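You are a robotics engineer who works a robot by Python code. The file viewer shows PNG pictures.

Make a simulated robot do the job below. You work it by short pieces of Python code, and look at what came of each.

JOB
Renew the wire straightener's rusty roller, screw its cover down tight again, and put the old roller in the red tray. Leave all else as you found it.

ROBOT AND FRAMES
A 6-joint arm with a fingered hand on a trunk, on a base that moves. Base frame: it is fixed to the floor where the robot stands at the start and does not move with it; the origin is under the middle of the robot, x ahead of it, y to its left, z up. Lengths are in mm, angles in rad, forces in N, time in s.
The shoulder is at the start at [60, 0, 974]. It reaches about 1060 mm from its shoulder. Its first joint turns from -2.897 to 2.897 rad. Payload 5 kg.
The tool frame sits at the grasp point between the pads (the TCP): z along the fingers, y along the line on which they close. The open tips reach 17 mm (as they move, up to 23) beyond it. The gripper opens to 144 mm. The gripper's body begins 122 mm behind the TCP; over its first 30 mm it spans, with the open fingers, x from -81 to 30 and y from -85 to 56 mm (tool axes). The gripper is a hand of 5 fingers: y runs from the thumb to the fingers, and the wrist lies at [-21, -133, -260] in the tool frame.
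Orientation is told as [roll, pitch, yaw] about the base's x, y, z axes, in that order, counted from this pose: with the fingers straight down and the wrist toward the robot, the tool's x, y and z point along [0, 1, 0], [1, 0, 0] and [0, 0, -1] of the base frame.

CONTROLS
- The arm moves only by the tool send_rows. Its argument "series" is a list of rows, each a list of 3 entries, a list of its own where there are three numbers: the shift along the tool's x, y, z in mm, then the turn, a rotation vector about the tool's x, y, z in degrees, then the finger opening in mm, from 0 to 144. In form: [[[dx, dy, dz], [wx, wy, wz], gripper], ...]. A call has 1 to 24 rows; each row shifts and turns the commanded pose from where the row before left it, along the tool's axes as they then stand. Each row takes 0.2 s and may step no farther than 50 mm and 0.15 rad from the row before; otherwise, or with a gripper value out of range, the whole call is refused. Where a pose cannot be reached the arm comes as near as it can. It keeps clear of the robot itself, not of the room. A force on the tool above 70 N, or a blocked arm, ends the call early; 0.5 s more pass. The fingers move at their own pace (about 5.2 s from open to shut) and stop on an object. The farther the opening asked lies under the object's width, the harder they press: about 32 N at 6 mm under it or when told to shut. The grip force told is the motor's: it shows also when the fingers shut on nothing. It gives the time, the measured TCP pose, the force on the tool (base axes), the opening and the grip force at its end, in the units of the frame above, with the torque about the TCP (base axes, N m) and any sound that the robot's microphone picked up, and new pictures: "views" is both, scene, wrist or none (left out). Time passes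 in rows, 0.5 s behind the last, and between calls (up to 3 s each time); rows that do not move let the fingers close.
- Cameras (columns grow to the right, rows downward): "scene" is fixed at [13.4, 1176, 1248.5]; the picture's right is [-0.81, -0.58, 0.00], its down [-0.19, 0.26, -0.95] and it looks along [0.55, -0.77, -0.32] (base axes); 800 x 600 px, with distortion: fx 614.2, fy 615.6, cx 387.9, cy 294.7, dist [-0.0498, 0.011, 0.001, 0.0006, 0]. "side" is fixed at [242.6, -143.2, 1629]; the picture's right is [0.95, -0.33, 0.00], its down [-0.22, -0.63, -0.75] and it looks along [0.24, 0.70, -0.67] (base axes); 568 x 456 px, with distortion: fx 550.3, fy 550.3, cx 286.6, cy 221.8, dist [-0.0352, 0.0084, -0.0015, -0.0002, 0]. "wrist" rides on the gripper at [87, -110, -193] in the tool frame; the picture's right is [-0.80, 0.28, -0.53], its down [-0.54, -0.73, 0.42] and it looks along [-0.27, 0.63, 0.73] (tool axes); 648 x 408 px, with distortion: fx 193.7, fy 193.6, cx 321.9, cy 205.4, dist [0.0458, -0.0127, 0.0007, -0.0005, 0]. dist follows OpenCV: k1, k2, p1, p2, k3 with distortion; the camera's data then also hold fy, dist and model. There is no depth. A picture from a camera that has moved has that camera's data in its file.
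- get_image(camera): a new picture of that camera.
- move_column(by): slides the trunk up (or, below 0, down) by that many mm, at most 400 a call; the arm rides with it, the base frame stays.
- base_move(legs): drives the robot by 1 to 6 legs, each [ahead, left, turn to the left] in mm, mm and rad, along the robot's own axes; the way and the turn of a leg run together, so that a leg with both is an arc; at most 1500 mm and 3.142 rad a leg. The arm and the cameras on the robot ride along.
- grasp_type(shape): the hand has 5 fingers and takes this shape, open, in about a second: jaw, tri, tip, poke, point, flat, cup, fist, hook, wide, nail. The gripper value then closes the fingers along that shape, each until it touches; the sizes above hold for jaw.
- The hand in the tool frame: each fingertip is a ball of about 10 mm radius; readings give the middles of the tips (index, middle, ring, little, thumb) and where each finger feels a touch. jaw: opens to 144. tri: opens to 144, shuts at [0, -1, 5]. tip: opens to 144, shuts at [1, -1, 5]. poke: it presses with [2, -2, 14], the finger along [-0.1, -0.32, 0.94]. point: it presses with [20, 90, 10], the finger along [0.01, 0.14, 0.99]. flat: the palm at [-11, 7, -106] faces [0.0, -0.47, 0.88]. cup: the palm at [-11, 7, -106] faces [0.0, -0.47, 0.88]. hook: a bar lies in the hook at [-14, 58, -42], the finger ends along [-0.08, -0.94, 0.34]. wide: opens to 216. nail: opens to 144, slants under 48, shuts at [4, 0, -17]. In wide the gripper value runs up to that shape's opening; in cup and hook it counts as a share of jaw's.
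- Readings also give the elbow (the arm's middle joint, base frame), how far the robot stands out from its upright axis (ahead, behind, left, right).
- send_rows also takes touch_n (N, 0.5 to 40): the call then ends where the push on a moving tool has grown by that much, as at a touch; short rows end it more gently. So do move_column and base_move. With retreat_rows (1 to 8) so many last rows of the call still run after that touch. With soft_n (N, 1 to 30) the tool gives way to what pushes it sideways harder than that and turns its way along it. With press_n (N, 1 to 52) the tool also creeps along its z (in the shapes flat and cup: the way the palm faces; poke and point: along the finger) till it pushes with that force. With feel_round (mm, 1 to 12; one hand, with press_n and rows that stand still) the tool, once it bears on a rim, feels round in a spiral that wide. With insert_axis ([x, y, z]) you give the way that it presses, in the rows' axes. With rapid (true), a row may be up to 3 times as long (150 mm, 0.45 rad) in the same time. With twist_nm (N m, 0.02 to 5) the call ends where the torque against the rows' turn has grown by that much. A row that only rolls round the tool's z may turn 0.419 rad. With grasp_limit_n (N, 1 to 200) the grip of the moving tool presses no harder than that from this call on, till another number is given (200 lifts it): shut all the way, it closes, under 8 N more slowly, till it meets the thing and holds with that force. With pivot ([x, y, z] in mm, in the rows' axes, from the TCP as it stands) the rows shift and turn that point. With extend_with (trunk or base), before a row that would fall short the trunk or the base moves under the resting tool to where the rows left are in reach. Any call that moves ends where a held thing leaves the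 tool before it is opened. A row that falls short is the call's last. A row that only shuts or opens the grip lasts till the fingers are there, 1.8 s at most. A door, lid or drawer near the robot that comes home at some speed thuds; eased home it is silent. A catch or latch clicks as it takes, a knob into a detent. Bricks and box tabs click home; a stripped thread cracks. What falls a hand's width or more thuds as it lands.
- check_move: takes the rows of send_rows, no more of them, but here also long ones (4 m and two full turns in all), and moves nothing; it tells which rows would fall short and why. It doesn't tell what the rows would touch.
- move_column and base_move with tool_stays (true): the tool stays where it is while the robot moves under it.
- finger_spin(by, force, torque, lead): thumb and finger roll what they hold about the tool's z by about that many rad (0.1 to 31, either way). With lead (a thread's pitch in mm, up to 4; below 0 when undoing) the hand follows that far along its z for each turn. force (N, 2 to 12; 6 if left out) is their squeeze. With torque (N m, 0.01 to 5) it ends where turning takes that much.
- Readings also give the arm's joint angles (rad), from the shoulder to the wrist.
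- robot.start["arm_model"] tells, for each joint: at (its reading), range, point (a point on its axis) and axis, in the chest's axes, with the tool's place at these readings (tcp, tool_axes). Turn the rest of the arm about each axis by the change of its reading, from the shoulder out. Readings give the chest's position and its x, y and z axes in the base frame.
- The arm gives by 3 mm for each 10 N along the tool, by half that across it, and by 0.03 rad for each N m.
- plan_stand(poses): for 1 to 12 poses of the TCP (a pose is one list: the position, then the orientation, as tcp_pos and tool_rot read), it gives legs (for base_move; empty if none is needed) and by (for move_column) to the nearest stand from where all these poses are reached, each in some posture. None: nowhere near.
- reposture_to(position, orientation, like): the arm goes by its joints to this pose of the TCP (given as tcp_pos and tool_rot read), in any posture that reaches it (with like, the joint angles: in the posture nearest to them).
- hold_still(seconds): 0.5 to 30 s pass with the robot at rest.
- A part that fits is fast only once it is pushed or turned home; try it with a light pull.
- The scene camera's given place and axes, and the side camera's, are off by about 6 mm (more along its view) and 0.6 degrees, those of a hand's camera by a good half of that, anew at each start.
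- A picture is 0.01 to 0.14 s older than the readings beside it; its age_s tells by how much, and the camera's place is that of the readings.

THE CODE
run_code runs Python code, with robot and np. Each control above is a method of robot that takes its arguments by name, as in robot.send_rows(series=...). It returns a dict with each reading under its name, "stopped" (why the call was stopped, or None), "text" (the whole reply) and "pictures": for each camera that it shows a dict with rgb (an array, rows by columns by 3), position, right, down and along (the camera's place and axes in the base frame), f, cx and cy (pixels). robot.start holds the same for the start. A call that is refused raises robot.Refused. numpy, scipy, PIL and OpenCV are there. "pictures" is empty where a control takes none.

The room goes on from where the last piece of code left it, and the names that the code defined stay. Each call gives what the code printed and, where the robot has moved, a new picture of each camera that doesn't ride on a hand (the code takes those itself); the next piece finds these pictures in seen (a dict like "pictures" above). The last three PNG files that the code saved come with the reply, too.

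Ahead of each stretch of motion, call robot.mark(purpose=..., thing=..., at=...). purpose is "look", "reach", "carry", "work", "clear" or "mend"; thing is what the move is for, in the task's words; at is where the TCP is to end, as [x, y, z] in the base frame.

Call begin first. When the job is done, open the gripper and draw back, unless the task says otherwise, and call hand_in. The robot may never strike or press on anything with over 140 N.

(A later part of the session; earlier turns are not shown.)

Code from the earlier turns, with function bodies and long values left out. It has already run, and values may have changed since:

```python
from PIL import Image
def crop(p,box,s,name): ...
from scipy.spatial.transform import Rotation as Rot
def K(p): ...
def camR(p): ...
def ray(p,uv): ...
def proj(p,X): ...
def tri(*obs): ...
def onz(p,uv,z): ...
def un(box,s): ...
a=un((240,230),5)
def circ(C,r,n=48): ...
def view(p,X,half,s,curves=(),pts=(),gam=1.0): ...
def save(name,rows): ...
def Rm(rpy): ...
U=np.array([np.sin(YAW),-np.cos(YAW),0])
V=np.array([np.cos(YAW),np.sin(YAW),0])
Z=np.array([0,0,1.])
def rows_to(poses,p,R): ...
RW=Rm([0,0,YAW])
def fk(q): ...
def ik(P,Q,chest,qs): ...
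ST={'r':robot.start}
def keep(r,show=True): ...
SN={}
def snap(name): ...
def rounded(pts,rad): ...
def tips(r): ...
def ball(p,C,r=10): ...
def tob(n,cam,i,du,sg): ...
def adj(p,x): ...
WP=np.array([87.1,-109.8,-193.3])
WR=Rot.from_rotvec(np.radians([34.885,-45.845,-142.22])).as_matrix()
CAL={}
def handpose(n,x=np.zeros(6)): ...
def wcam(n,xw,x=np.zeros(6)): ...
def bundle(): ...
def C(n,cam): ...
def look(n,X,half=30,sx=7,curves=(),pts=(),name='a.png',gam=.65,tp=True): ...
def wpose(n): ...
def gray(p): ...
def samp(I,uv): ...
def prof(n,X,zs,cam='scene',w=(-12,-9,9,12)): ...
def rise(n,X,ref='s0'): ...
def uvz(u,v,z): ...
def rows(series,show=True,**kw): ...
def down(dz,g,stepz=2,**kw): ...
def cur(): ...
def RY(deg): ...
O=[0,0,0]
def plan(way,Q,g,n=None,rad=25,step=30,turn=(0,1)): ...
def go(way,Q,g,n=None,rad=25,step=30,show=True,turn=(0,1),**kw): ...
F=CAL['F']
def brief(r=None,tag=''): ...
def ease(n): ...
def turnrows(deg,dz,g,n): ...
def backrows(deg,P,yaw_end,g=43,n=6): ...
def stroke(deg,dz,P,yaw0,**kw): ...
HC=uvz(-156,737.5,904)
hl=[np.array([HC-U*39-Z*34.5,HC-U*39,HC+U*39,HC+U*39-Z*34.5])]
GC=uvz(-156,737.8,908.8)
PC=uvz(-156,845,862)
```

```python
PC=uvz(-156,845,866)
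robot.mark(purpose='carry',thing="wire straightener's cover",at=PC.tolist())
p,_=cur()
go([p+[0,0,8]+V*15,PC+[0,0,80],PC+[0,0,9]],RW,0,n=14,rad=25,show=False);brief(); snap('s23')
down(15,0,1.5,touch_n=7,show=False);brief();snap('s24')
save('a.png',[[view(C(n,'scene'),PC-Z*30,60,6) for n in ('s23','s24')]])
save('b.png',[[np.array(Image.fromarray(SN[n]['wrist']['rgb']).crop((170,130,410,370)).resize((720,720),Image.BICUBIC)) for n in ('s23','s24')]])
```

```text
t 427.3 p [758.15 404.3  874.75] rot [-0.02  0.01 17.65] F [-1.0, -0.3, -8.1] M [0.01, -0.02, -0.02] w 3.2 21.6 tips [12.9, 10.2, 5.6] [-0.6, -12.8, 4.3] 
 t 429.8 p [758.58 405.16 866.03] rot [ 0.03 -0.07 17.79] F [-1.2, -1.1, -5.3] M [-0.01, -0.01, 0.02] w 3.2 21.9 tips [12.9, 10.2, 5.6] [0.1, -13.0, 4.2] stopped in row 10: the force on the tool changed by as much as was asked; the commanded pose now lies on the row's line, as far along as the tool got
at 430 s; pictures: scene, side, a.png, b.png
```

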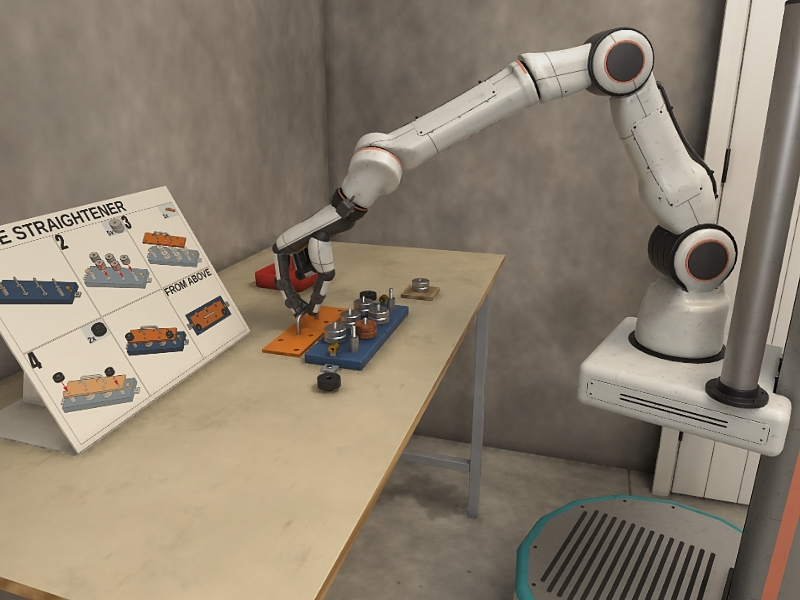

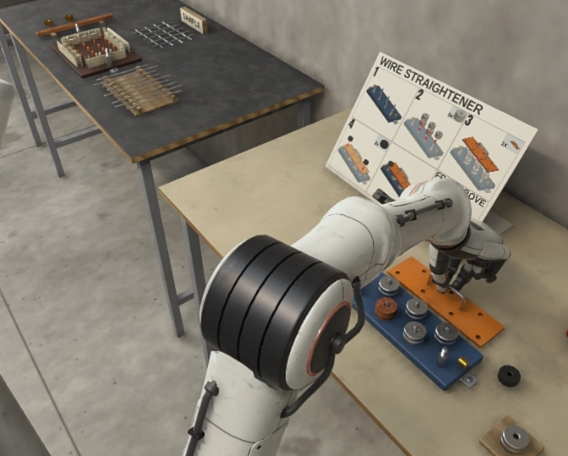

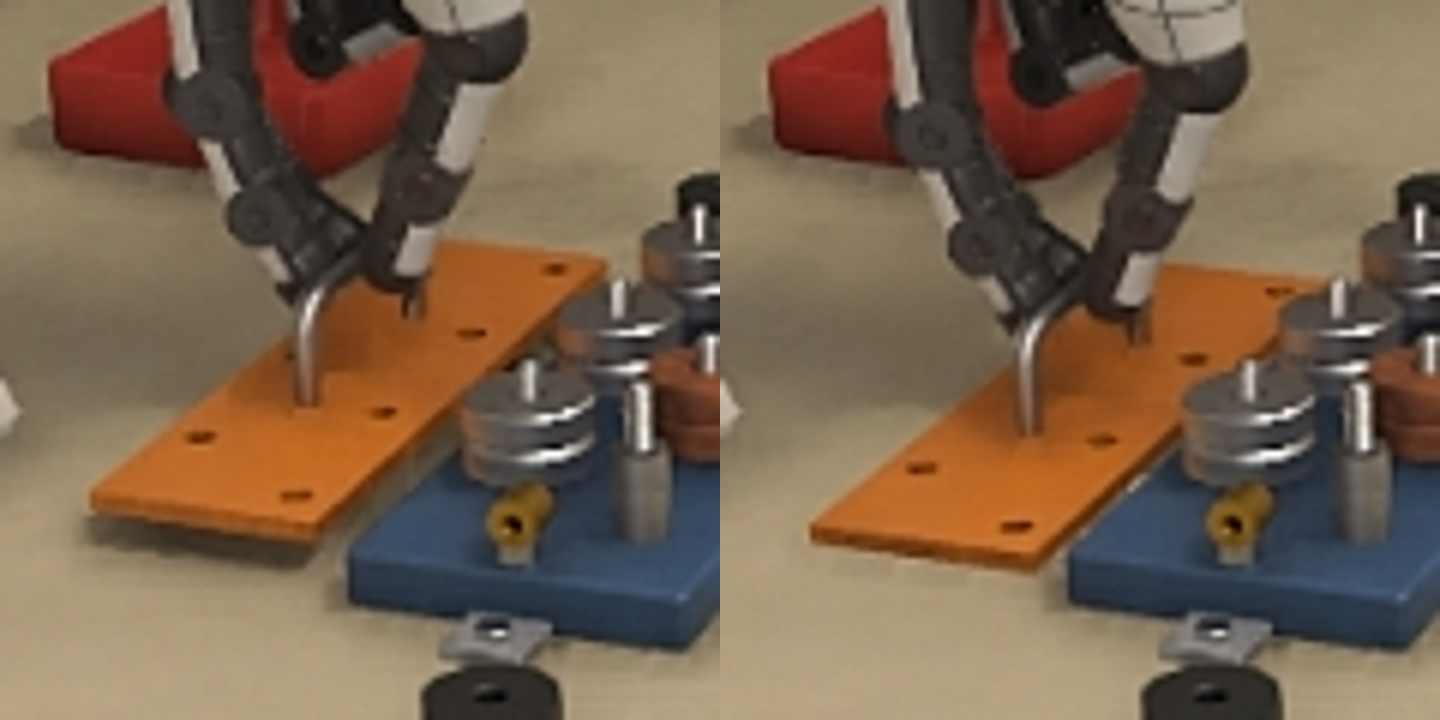

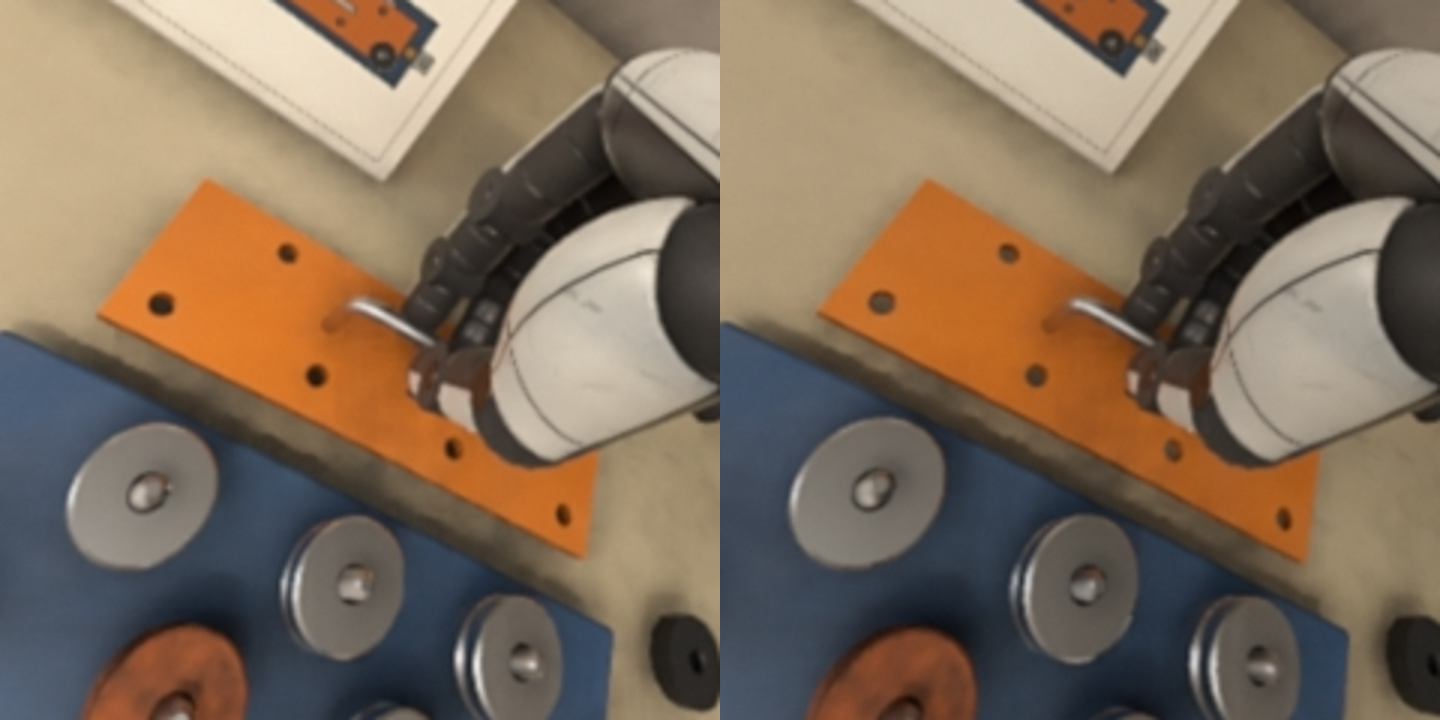

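```python
PCset=cur()
robot.mark(purpose='clear',thing="wire straightener's cover",at=PCset[0].tolist())
rows([[O,O,30]],show=False);brief();snap('s25')
RP=uvz(-191.1,716.7,860)
def rollercurves(X,r=18,h=20,pin=None):
    cs=[circ(X,r),circ(X-Z*h,r),circ(X,4.3)]
    if pin: cs.append(circ(np.r_[X[:2],pin],3))
    return cs
B2=uvz(-156.2,758.6,860);B3=uvz(-86.2,758.9,860);NW=np.r_[F['new'][:2],852.]
save('a.png',[[view(C('s25',cam),X,h,400//(2*h),rollercurves(X,pin=pz),gam=.7) for cam,h in (('scene',20),('side',20),('wrist',40))] for X,pz in ((RP,871),(B3,871),(NW,857))])
save('b.png',[[view(C(n,cam),X-Z*8,14,14,gam=.7) for n,cam in (('s25','scene'),('s25','side'),('s22','wrist'))] for X in (RP,NW)])
crop(SN['s25']['wrist'],(150,200,450,408),4,'c.png')
```

```text
t 431.5 p [758.79 404.9  865.61] rot [ 0.04 -0.06 17.64] F [-0.11, -0.1, -0.78] M [0.0, -0.05, 0.01] w 30.9 0.0 tips [12.5, 24.7, 5.5] [-0.5, -25.8, 4.0]
at 431 s; pictures: scene, side, a.png, b.png, c.png
```

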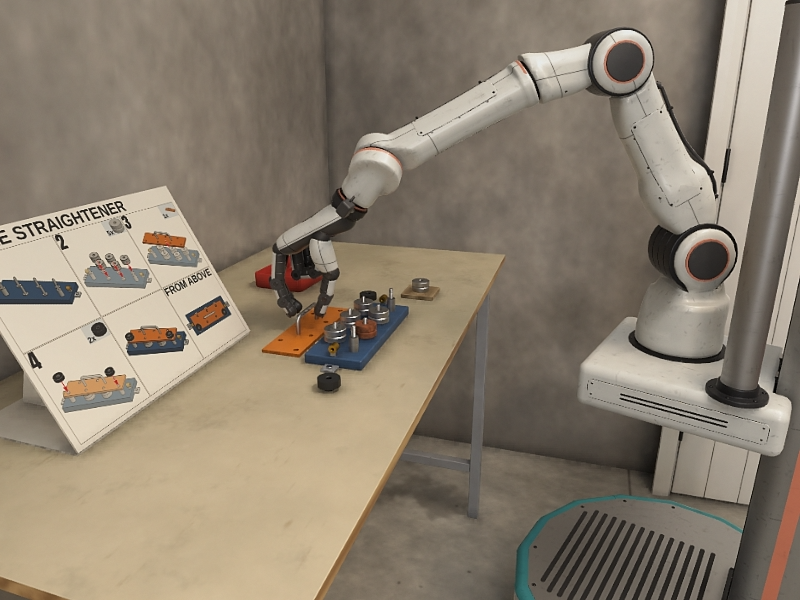

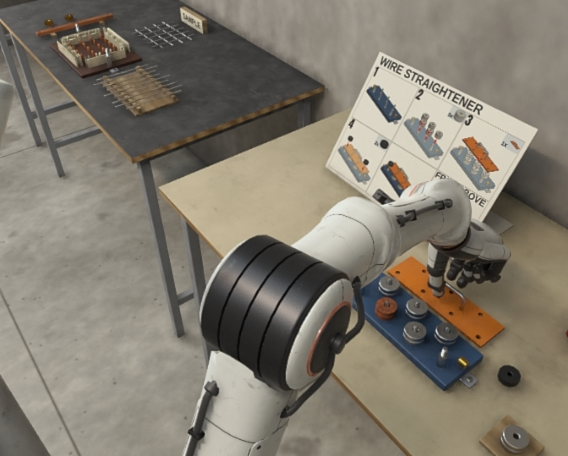

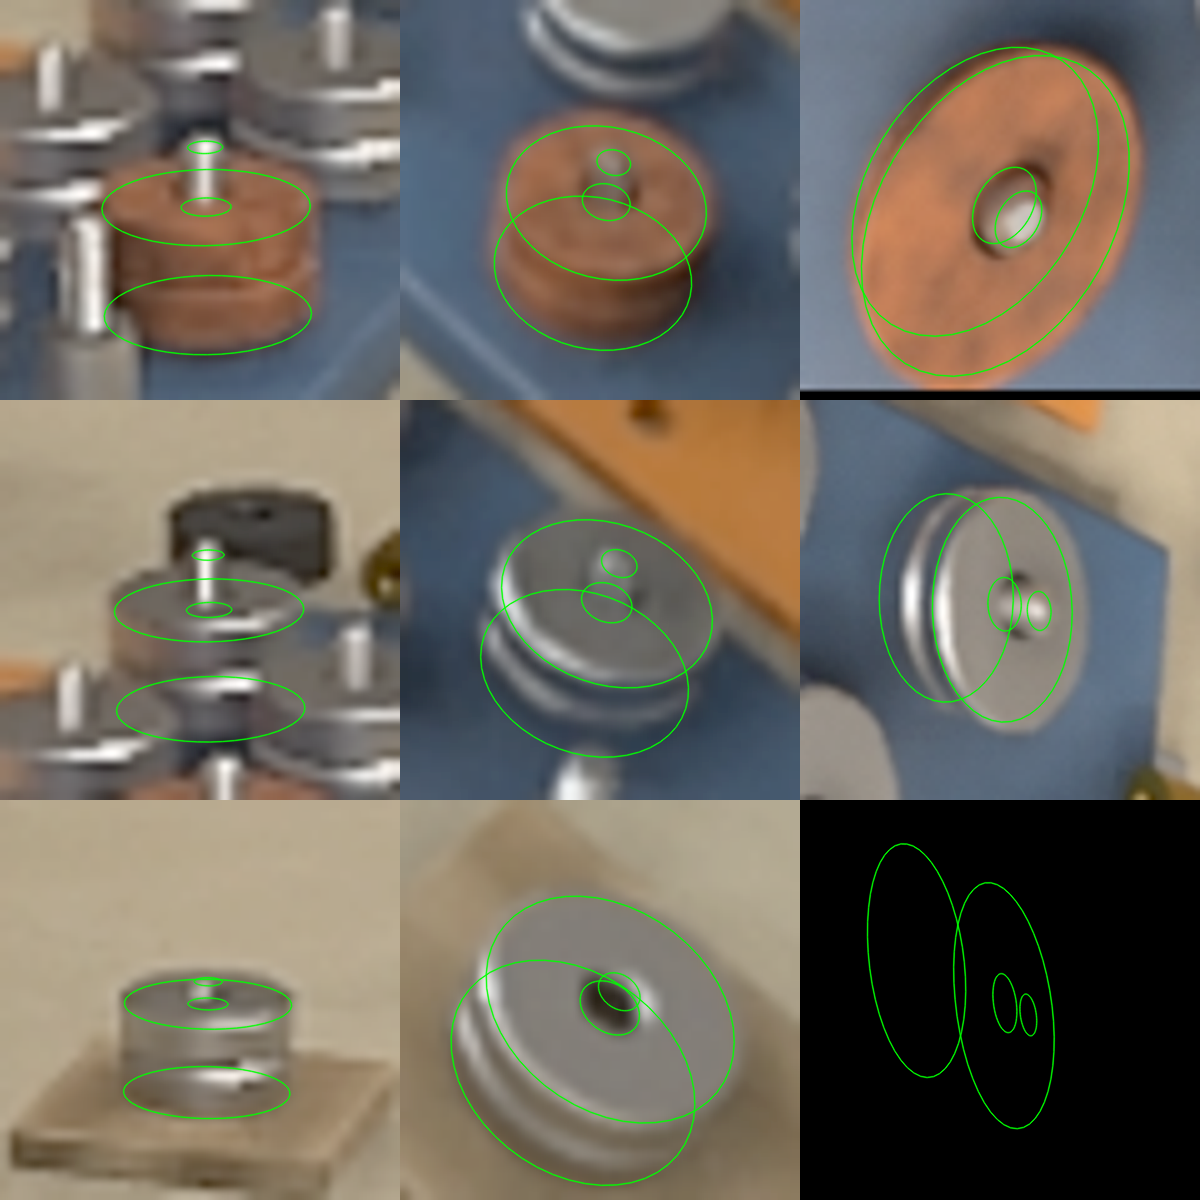

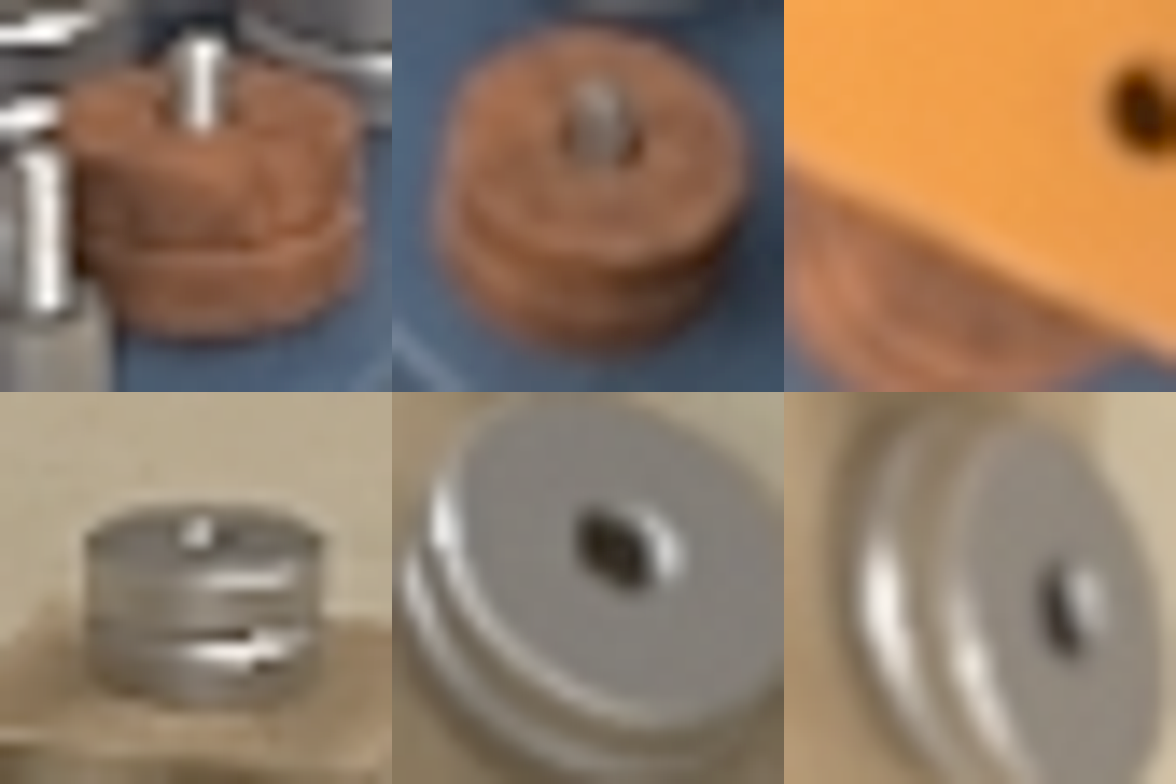

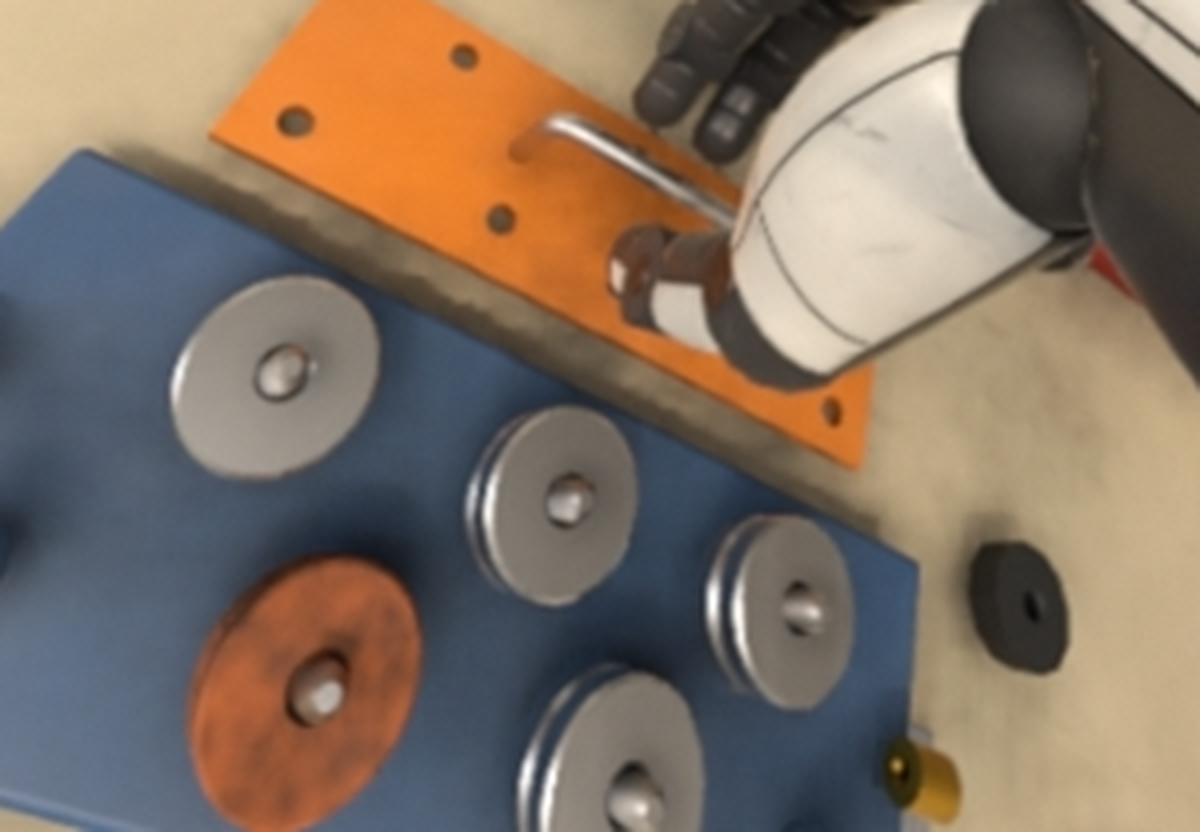

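```python
RP=uvz(-190.9,716.7,862.5);RR=RY(-85)
GR=RP-RR[:,1]*.9-Z*5
robot.mark(purpose='reach',thing="rusty roller",at=GR.tolist())
p,_=cur()
ser=plan([p+Z*58,np.r_[GR[:2],924],np.r_[GR[:2],897]],RR,40,n=22,rad=22,turn=(.17,.93))
print(max(np.linalg.norm(r[1]) for r in ser),robot.check_move(series=ser+[[[0,0,40],O,40]])['text'])
rows(ser,show=False);brief();snap('s26');print(ST['r']['fingertips'])
look('s26',RP,36,7,rollercurves(RP,19,20,873))
```

```text
7.524075845318483 every row is in reach
fingertips at the last pose, as now bent (base frame): [[638.0, 376.0, 850.0], [614.0, 374.0, 851.0], [588.0, 407.0, 937.0], [571.0, 407.0, 945.0], [622.0, 426.0, 852.0]]
 t 436.4 p [623.12 399.5  896.9 ] rot [ -0.51   0.08 -85.21] F [-0.4, -0.2, 0.0] M [-0.06, 0.0, 0.01] w 39.5 0.1 tips [11.7, 30.5, 6.0] [0.0, -31.1, 4.4] 
[[11.7, 30.5, 6.0], [-11.8, 29.7, 5.0], [-35.7, -10.6, -78.4], [-51.9, -11.7, -88.4], [0.0, -31.1, 4.4]]
at 436 s; pictures: scene, side, a.png
```

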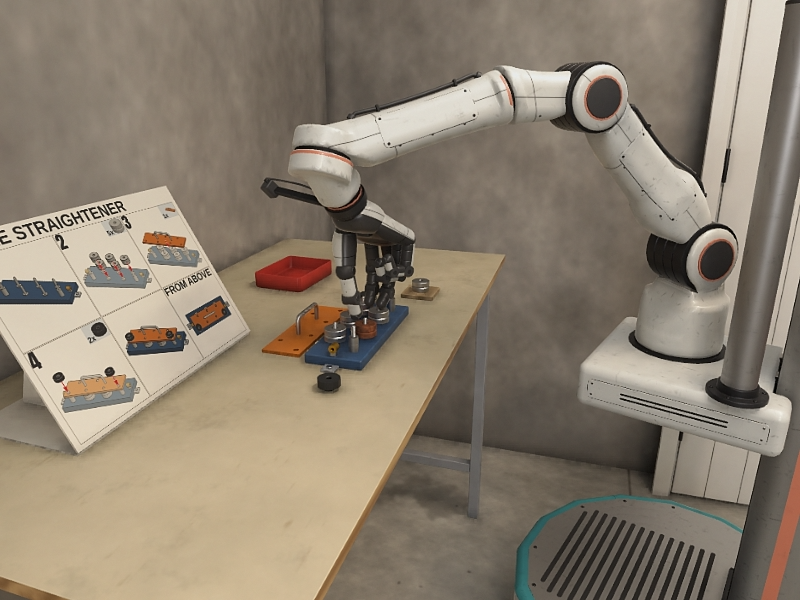

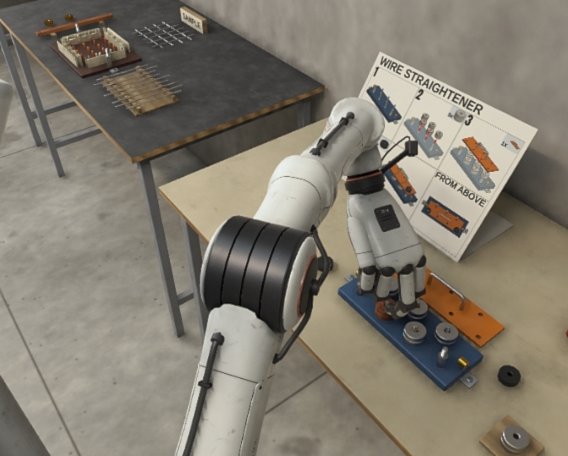

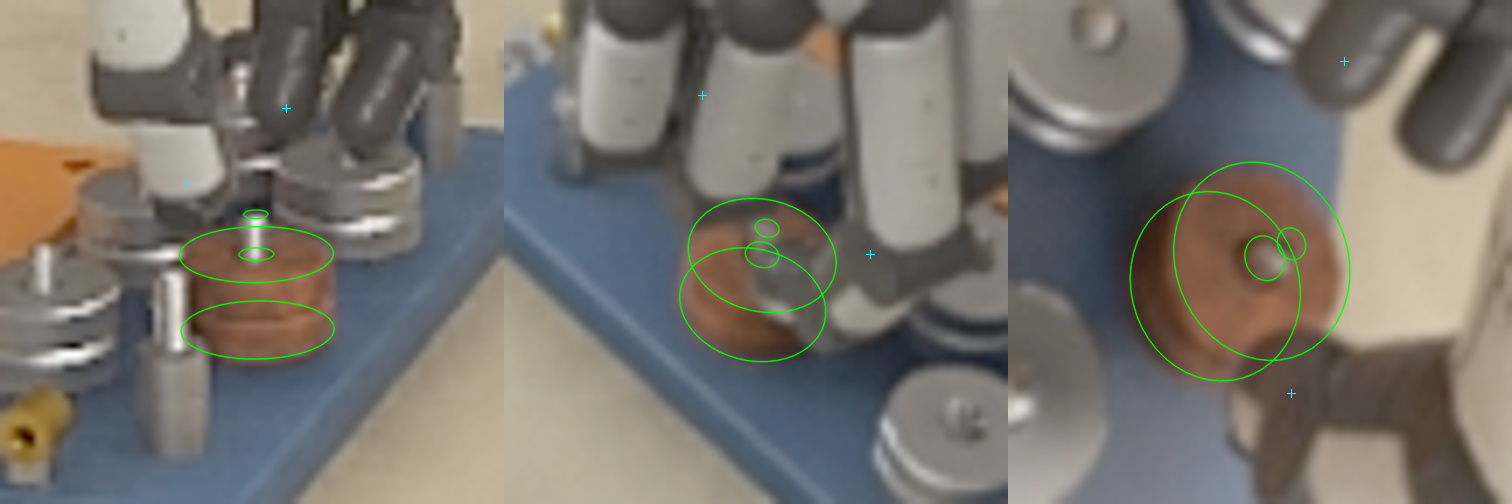

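```python
def avgx(n):
    r=SN[n]['r'];p=SN[n]['wrist'];R2=camR(p).T@WR;R1=Rm(r['tool_rot'])
    return np.r_[.5*(p['position']-R2@WP-np.array(r['tcp_pos'])),.5*Rot.from_matrix(R2@R1.T).as_rotvec(degrees=True)]
def C(n,cam):
    return wcam(n,CAL['wrist'],CAL['xp'][n] if n in CAL['xp'] else avgx(n)) if cam=='wrist' else adj(SN[n][cam],CAL[cam])
print(avgx('s26'))
RP=uvz(-191.0,717.0,861.7);GR=RP-RR[:,1]*.9-Z*5
look('s26',RP,25,10,rollercurves(RP,19,20,872),name='b.png')
go([GR+Z*25,GR],RR,40,n=7,rad=10,touch_n=4,show=False);brief();snap('s27')
if not ST['r']['stopped']:
    rows([[O,O,22]]*3,grasp_limit_n=12,show=False);brief();print(ST['r']['fingertips'],ST['r'].get('touch'));GR0=cur()
snap('s28');look('s28',RP,36,7,rollercurves(RP,19,20,872))
```

```text
[-0.18 -0.2   0.9  -0.09 -0.01 -0.07]
 t 438.8 p [625.56 399.7  856.55] rot [  0.15  -0.18 -85.18] F [0.9, 0.1, -0.3] M [0.01, -0.04, 0.0] w 39.5 0.0 tips [11.7, 30.5, 6.0] [0.0, -31.1, 4.4] 
 t 440.5 p [625.55 399.77 856.25] rot [  0.14  -0.18 -85.18] F [0.11, 0.19, 0.3] M [-0.04, -0.02, 0.02] w 31.5 11.5 tips [12.5, 24.0, 4.9] [-0.8, -26.3, 4.1] 
[[12.5, 24.0, 4.9], [-12.6, 24.9, 5.0], [-34.4, -8.0, -91.3], [-52.1, -7.9, -98.0], [-0.8, -26.3, 4.1]] [[9.0, 17.0, 4.9], [-8.8, 16.9, 4.4], None, None, [0.2, -17.5, 4.6]]
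at 441 s; pictures: scene, side, b.png, a.png
```

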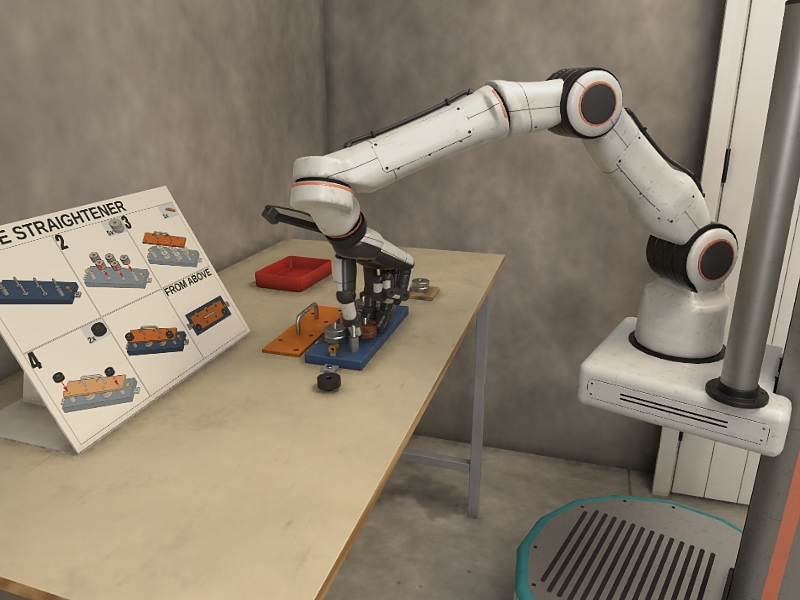

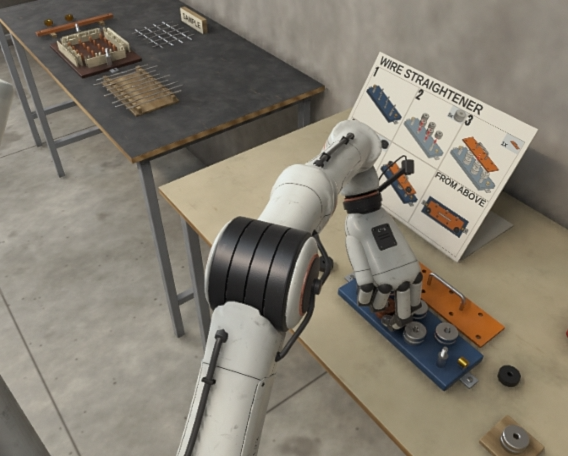

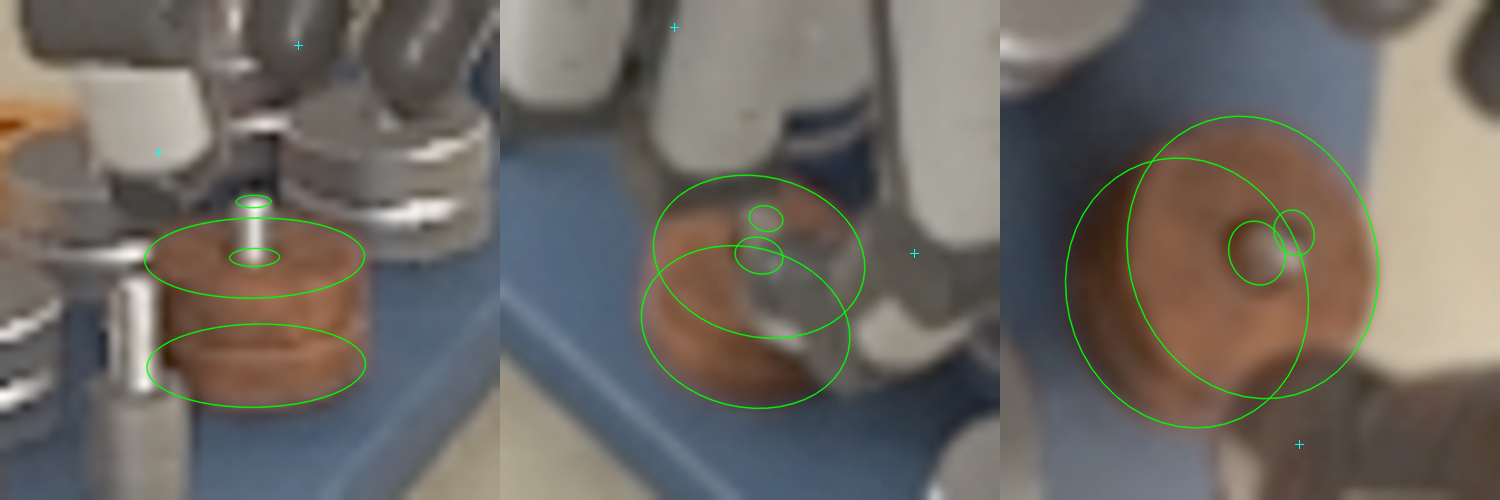

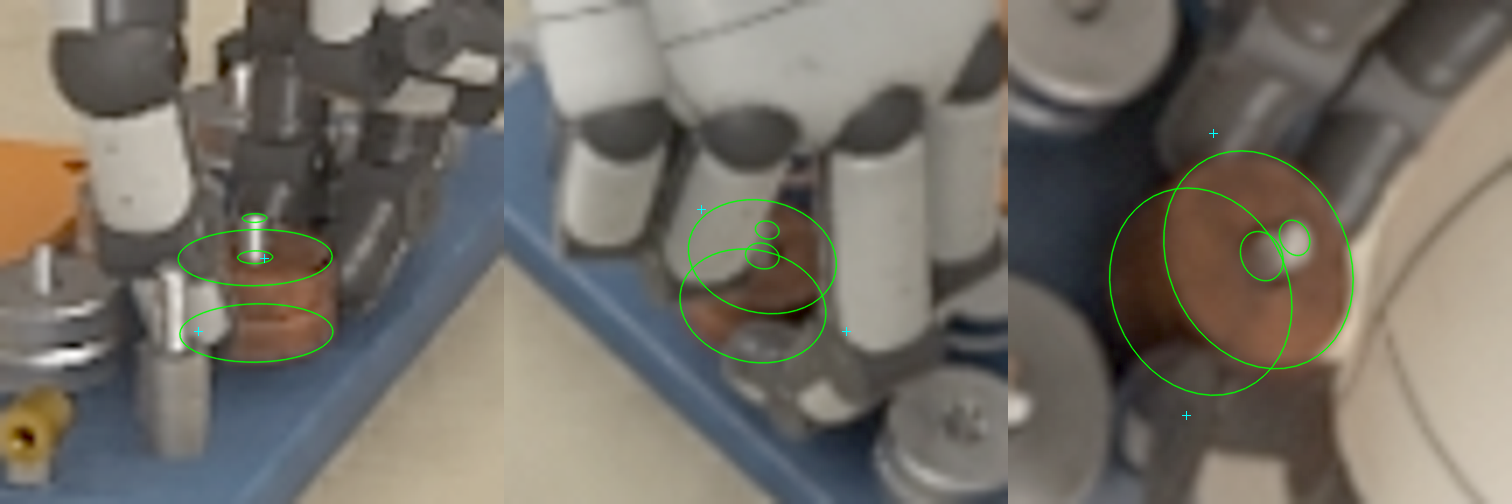

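```python
robot.mark(purpose='carry',thing="rusty roller",at=[975,190,842])
down(-38,22,4.75,touch_n=7,show=False);brief();snap('s29')
look('s29',RP+Z*20,36,7,[circ(RP+Z*10,3)])
scn=C('s0','scene')
tb=[onz(scn,uv,821.5) for uv in [a(82,285),a(305,310),a(457,219)]];print(np.array(tb),[(x@U,x@V) for x in tb])
tt=[onz(scn,uv,855) for uv in [a(77,213),a(303,238),a(457,150),a(245,129)]];print(np.array(tt),[(round(x@U),round(x@V)) for x in tt])
TC=np.mean(tt,0);print(TC)
save('b.png',[[view(C(n,cam),TC,h,500//(2*h),[np.array(tt+tt[:1])],[TC]) for n,cam,h in (('s29','scene',50),('s29','wrist',125),('s12','wrist',125))]])
```

```text
t 442.6 p [626.71 399.74 894.39] rot [  0.11  -0.12 -85.14] F [-0.2, -0.5, -1.6] M [-0.01, -0.03, 0.0] w 30.6 11.9 tips [12.8, 23.2, 5.6] [-0.8, -26.3, 4.1] 
[[1030.95  281.36  821.5 ]
 [ 923.03  248.99  821.5 ]
 [ 959.89  104.16  821.5 ]] [(np.float64(43.535153557391894), np.float64(1067.7689580132421)), (np.float64(41.75898111856943), np.float64(955.1062447020141)), (np.float64(190.95650587675436), np.float64(946.4547907095551))]
[[1032.06  280.2   855.  ]
 [ 921.64  249.4   855.  ]
 [ 961.46  100.72  855.  ]
 [1073.3   131.46  855.  ]] [(45, 1068), (41, 954), (195, 947), (199, 1063)]
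[997.12 190.44 855.  ]
at 443 s; pictures: scene, side, a.png, b.png
```

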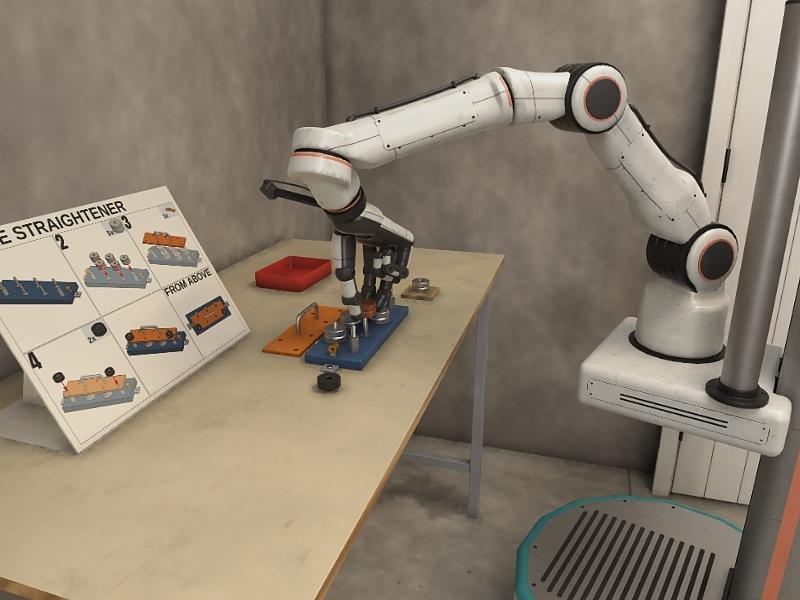

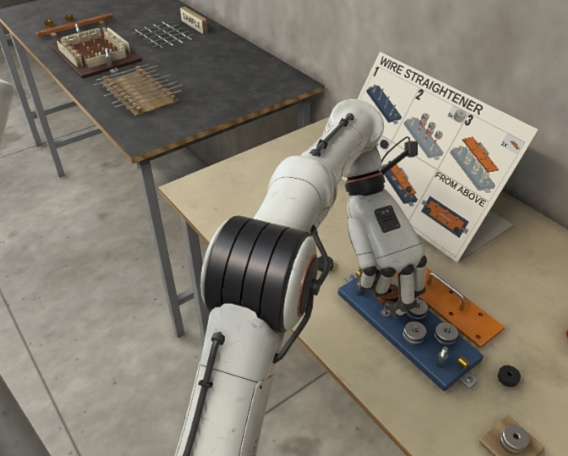

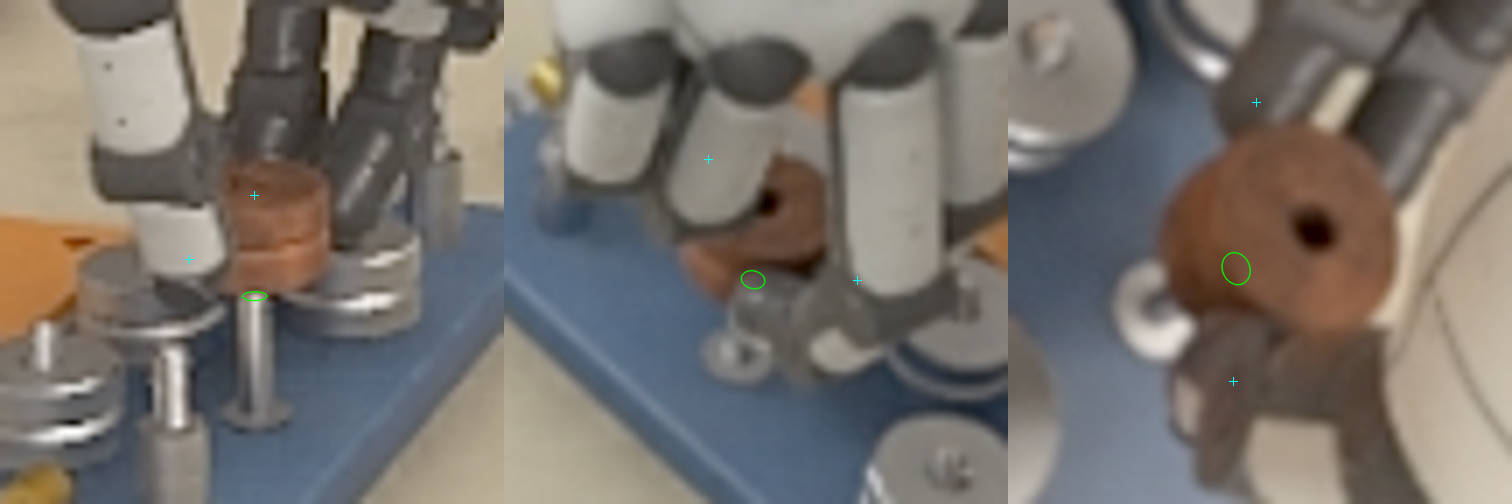

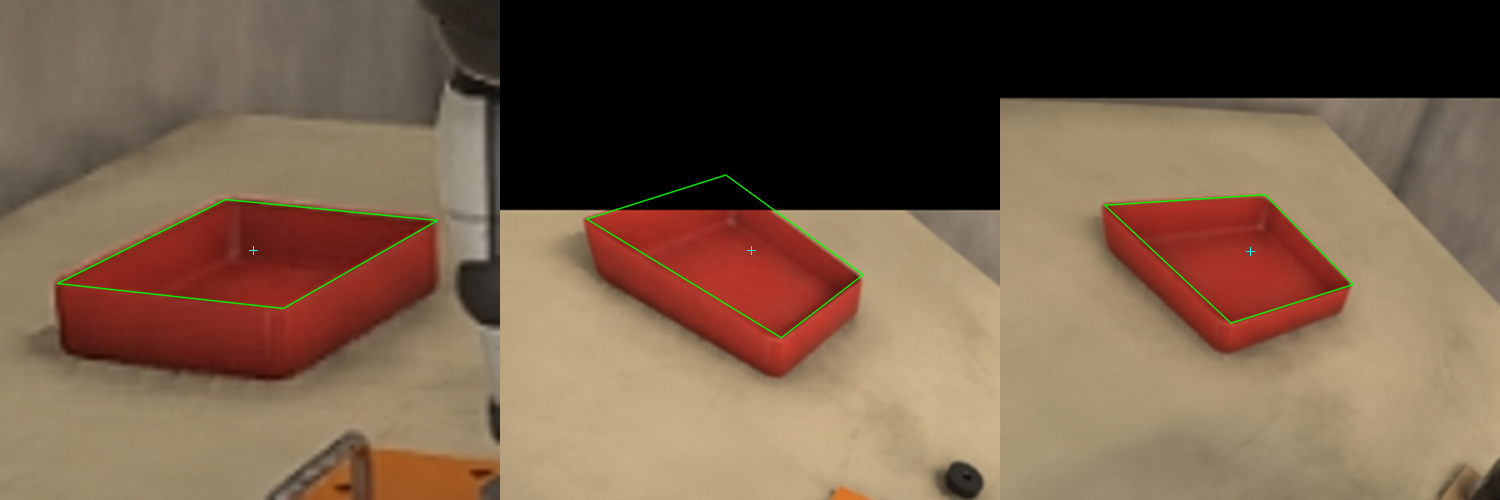

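```python
PT=np.r_[(TC-5*V)[:2],840];RT=RY(-34)
robot.mark(purpose='carry',thing="rusty roller",at=PT.tolist())
p,_=cur()
ser=plan([p+Z*28,PT+Z*62,PT+Z*35],RT,22,n=21,rad=25,turn=(.1,.8))
print(max(np.linalg.norm(r[1]) for r in ser),max(np.linalg.norm(r[0]) for r in ser));ck=robot.check_move(series=ser+[[[0,0,38],O,22]])['text'];print(ck)
q=np.array(ST['r']['joint angles']);pp,RRr=cur()
for r_ in ser:
    pp=pp+RRr@r_[0];RRr=RRr@Rot.from_rotvec(r_[1],degrees=True).as_matrix();q,e=ik(pp,RRr,np.array([130.3,22,973.4]),q)
print(q,e)
if ck.startswith('every'):
    rows(ser,show=False);brief();snap('s30')
    save('a.png',[[view(C('s30',cam),PT,h,600//(2*h),[np.array(tt+tt[:1]),circ(PT-Z*15,19)]) for cam,h in (('scene',50),('wrist',75))]])
```

```text
4.268943365208895 31.174162120618778
every row is in reach
fingertips at the last pose, as now bent (base frame): [[1020.0, 189.0, 833.0], [1006.0, 166.0, 833.0], [967.0, 164.0, 929.0], [957.0, 152.0, 937.0], [972.0, 205.0, 833.0]]
[-0.32  0.91  0.    0.81 -0.93  1.25  0.76] 2.5434728554968243e-12
 t 447.3 p [992.91 190.56 875.8 ] rot [  0.15  -0.21 -33.81] F [-0.1, 0.2, -1.5] M [-0.02, -0.02, 0.01] w 30.9 12.1 tips [12.7, 24.1, 5.0] [-0.8, -25.4, 3.0]
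at 447 s; pictures: scene, side, a.png
```

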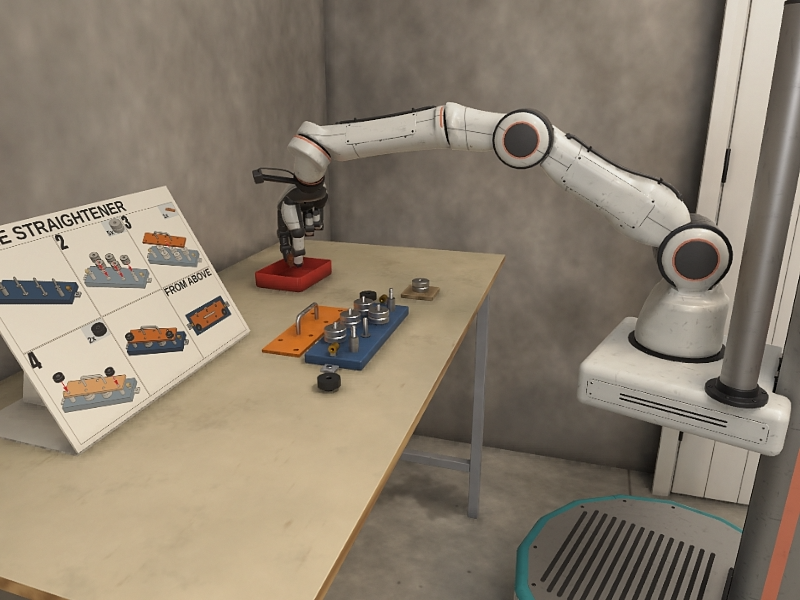

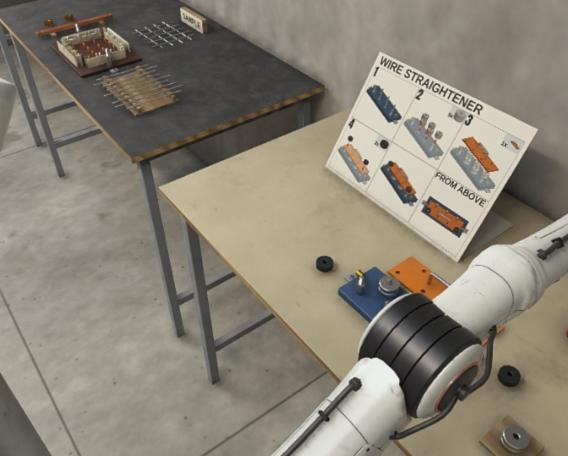

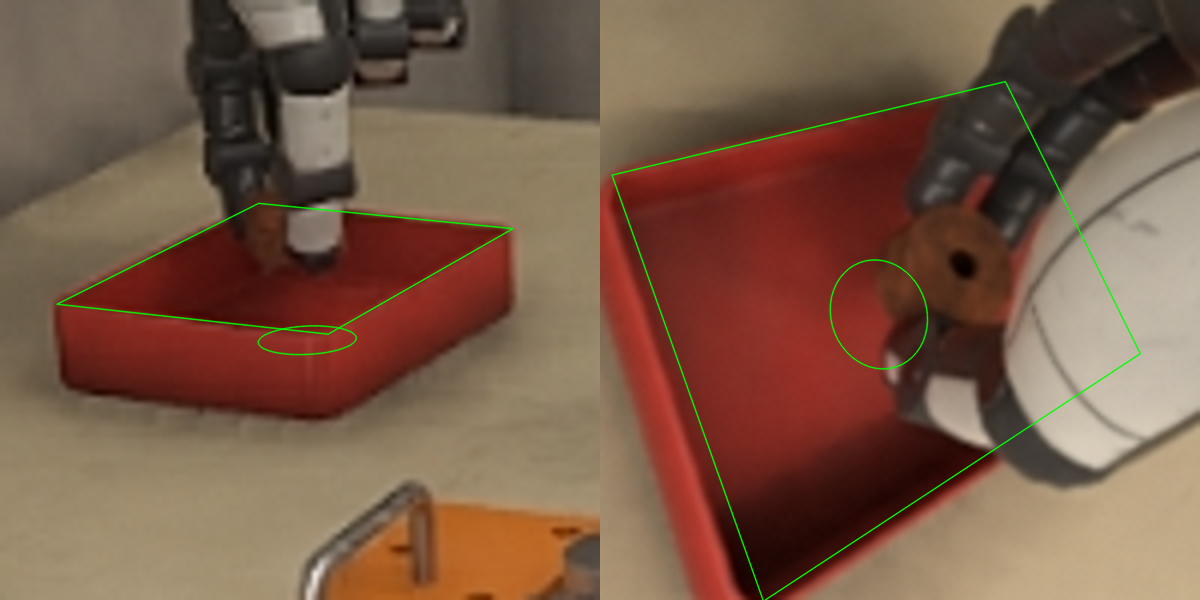

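```python
rows([[[0,0,5],O,22]]*5+[[[0,0,2],O,22]]*10,touch_n=3,show=False);brief();snap('s31')
save('a.png',[[view(C('s31',cam),PT,h,600//(2*h),[np.array(tt+tt[:1]),circ(PT-Z*15,19)]) for cam,h in (('scene',50),('wrist',75))]])
NW=np.r_[F['new'][:2],852.5]
save('b.png',[[view(C(n,cam),NW-Z*8,20,10,rollercurves(NW,19,20),gam=.7) for n,cam in rr] for rr in ((('s25','scene'),('s25','side'),('s22','wrist')),(('s15','wrist'),('s17','wrist'),('s19','wrist')))])
```

```text
t 450.1 p [992.75 190.63 841.21] rot [  0.17  -0.21 -33.87] F [-0.6, 0.1, -3.1] M [0.0, 0.02, -0.03] w 29.9 12.3 tips [11.8, 24.7, 6.3] [-0.8, -25.9, 3.9] stopped in row 11: the force on the tool changed by as much as was asked; the commanded pose now lies on the row's line, as far along as the tool got
at 450 s; pictures: scene, side, a.png, b.png
```

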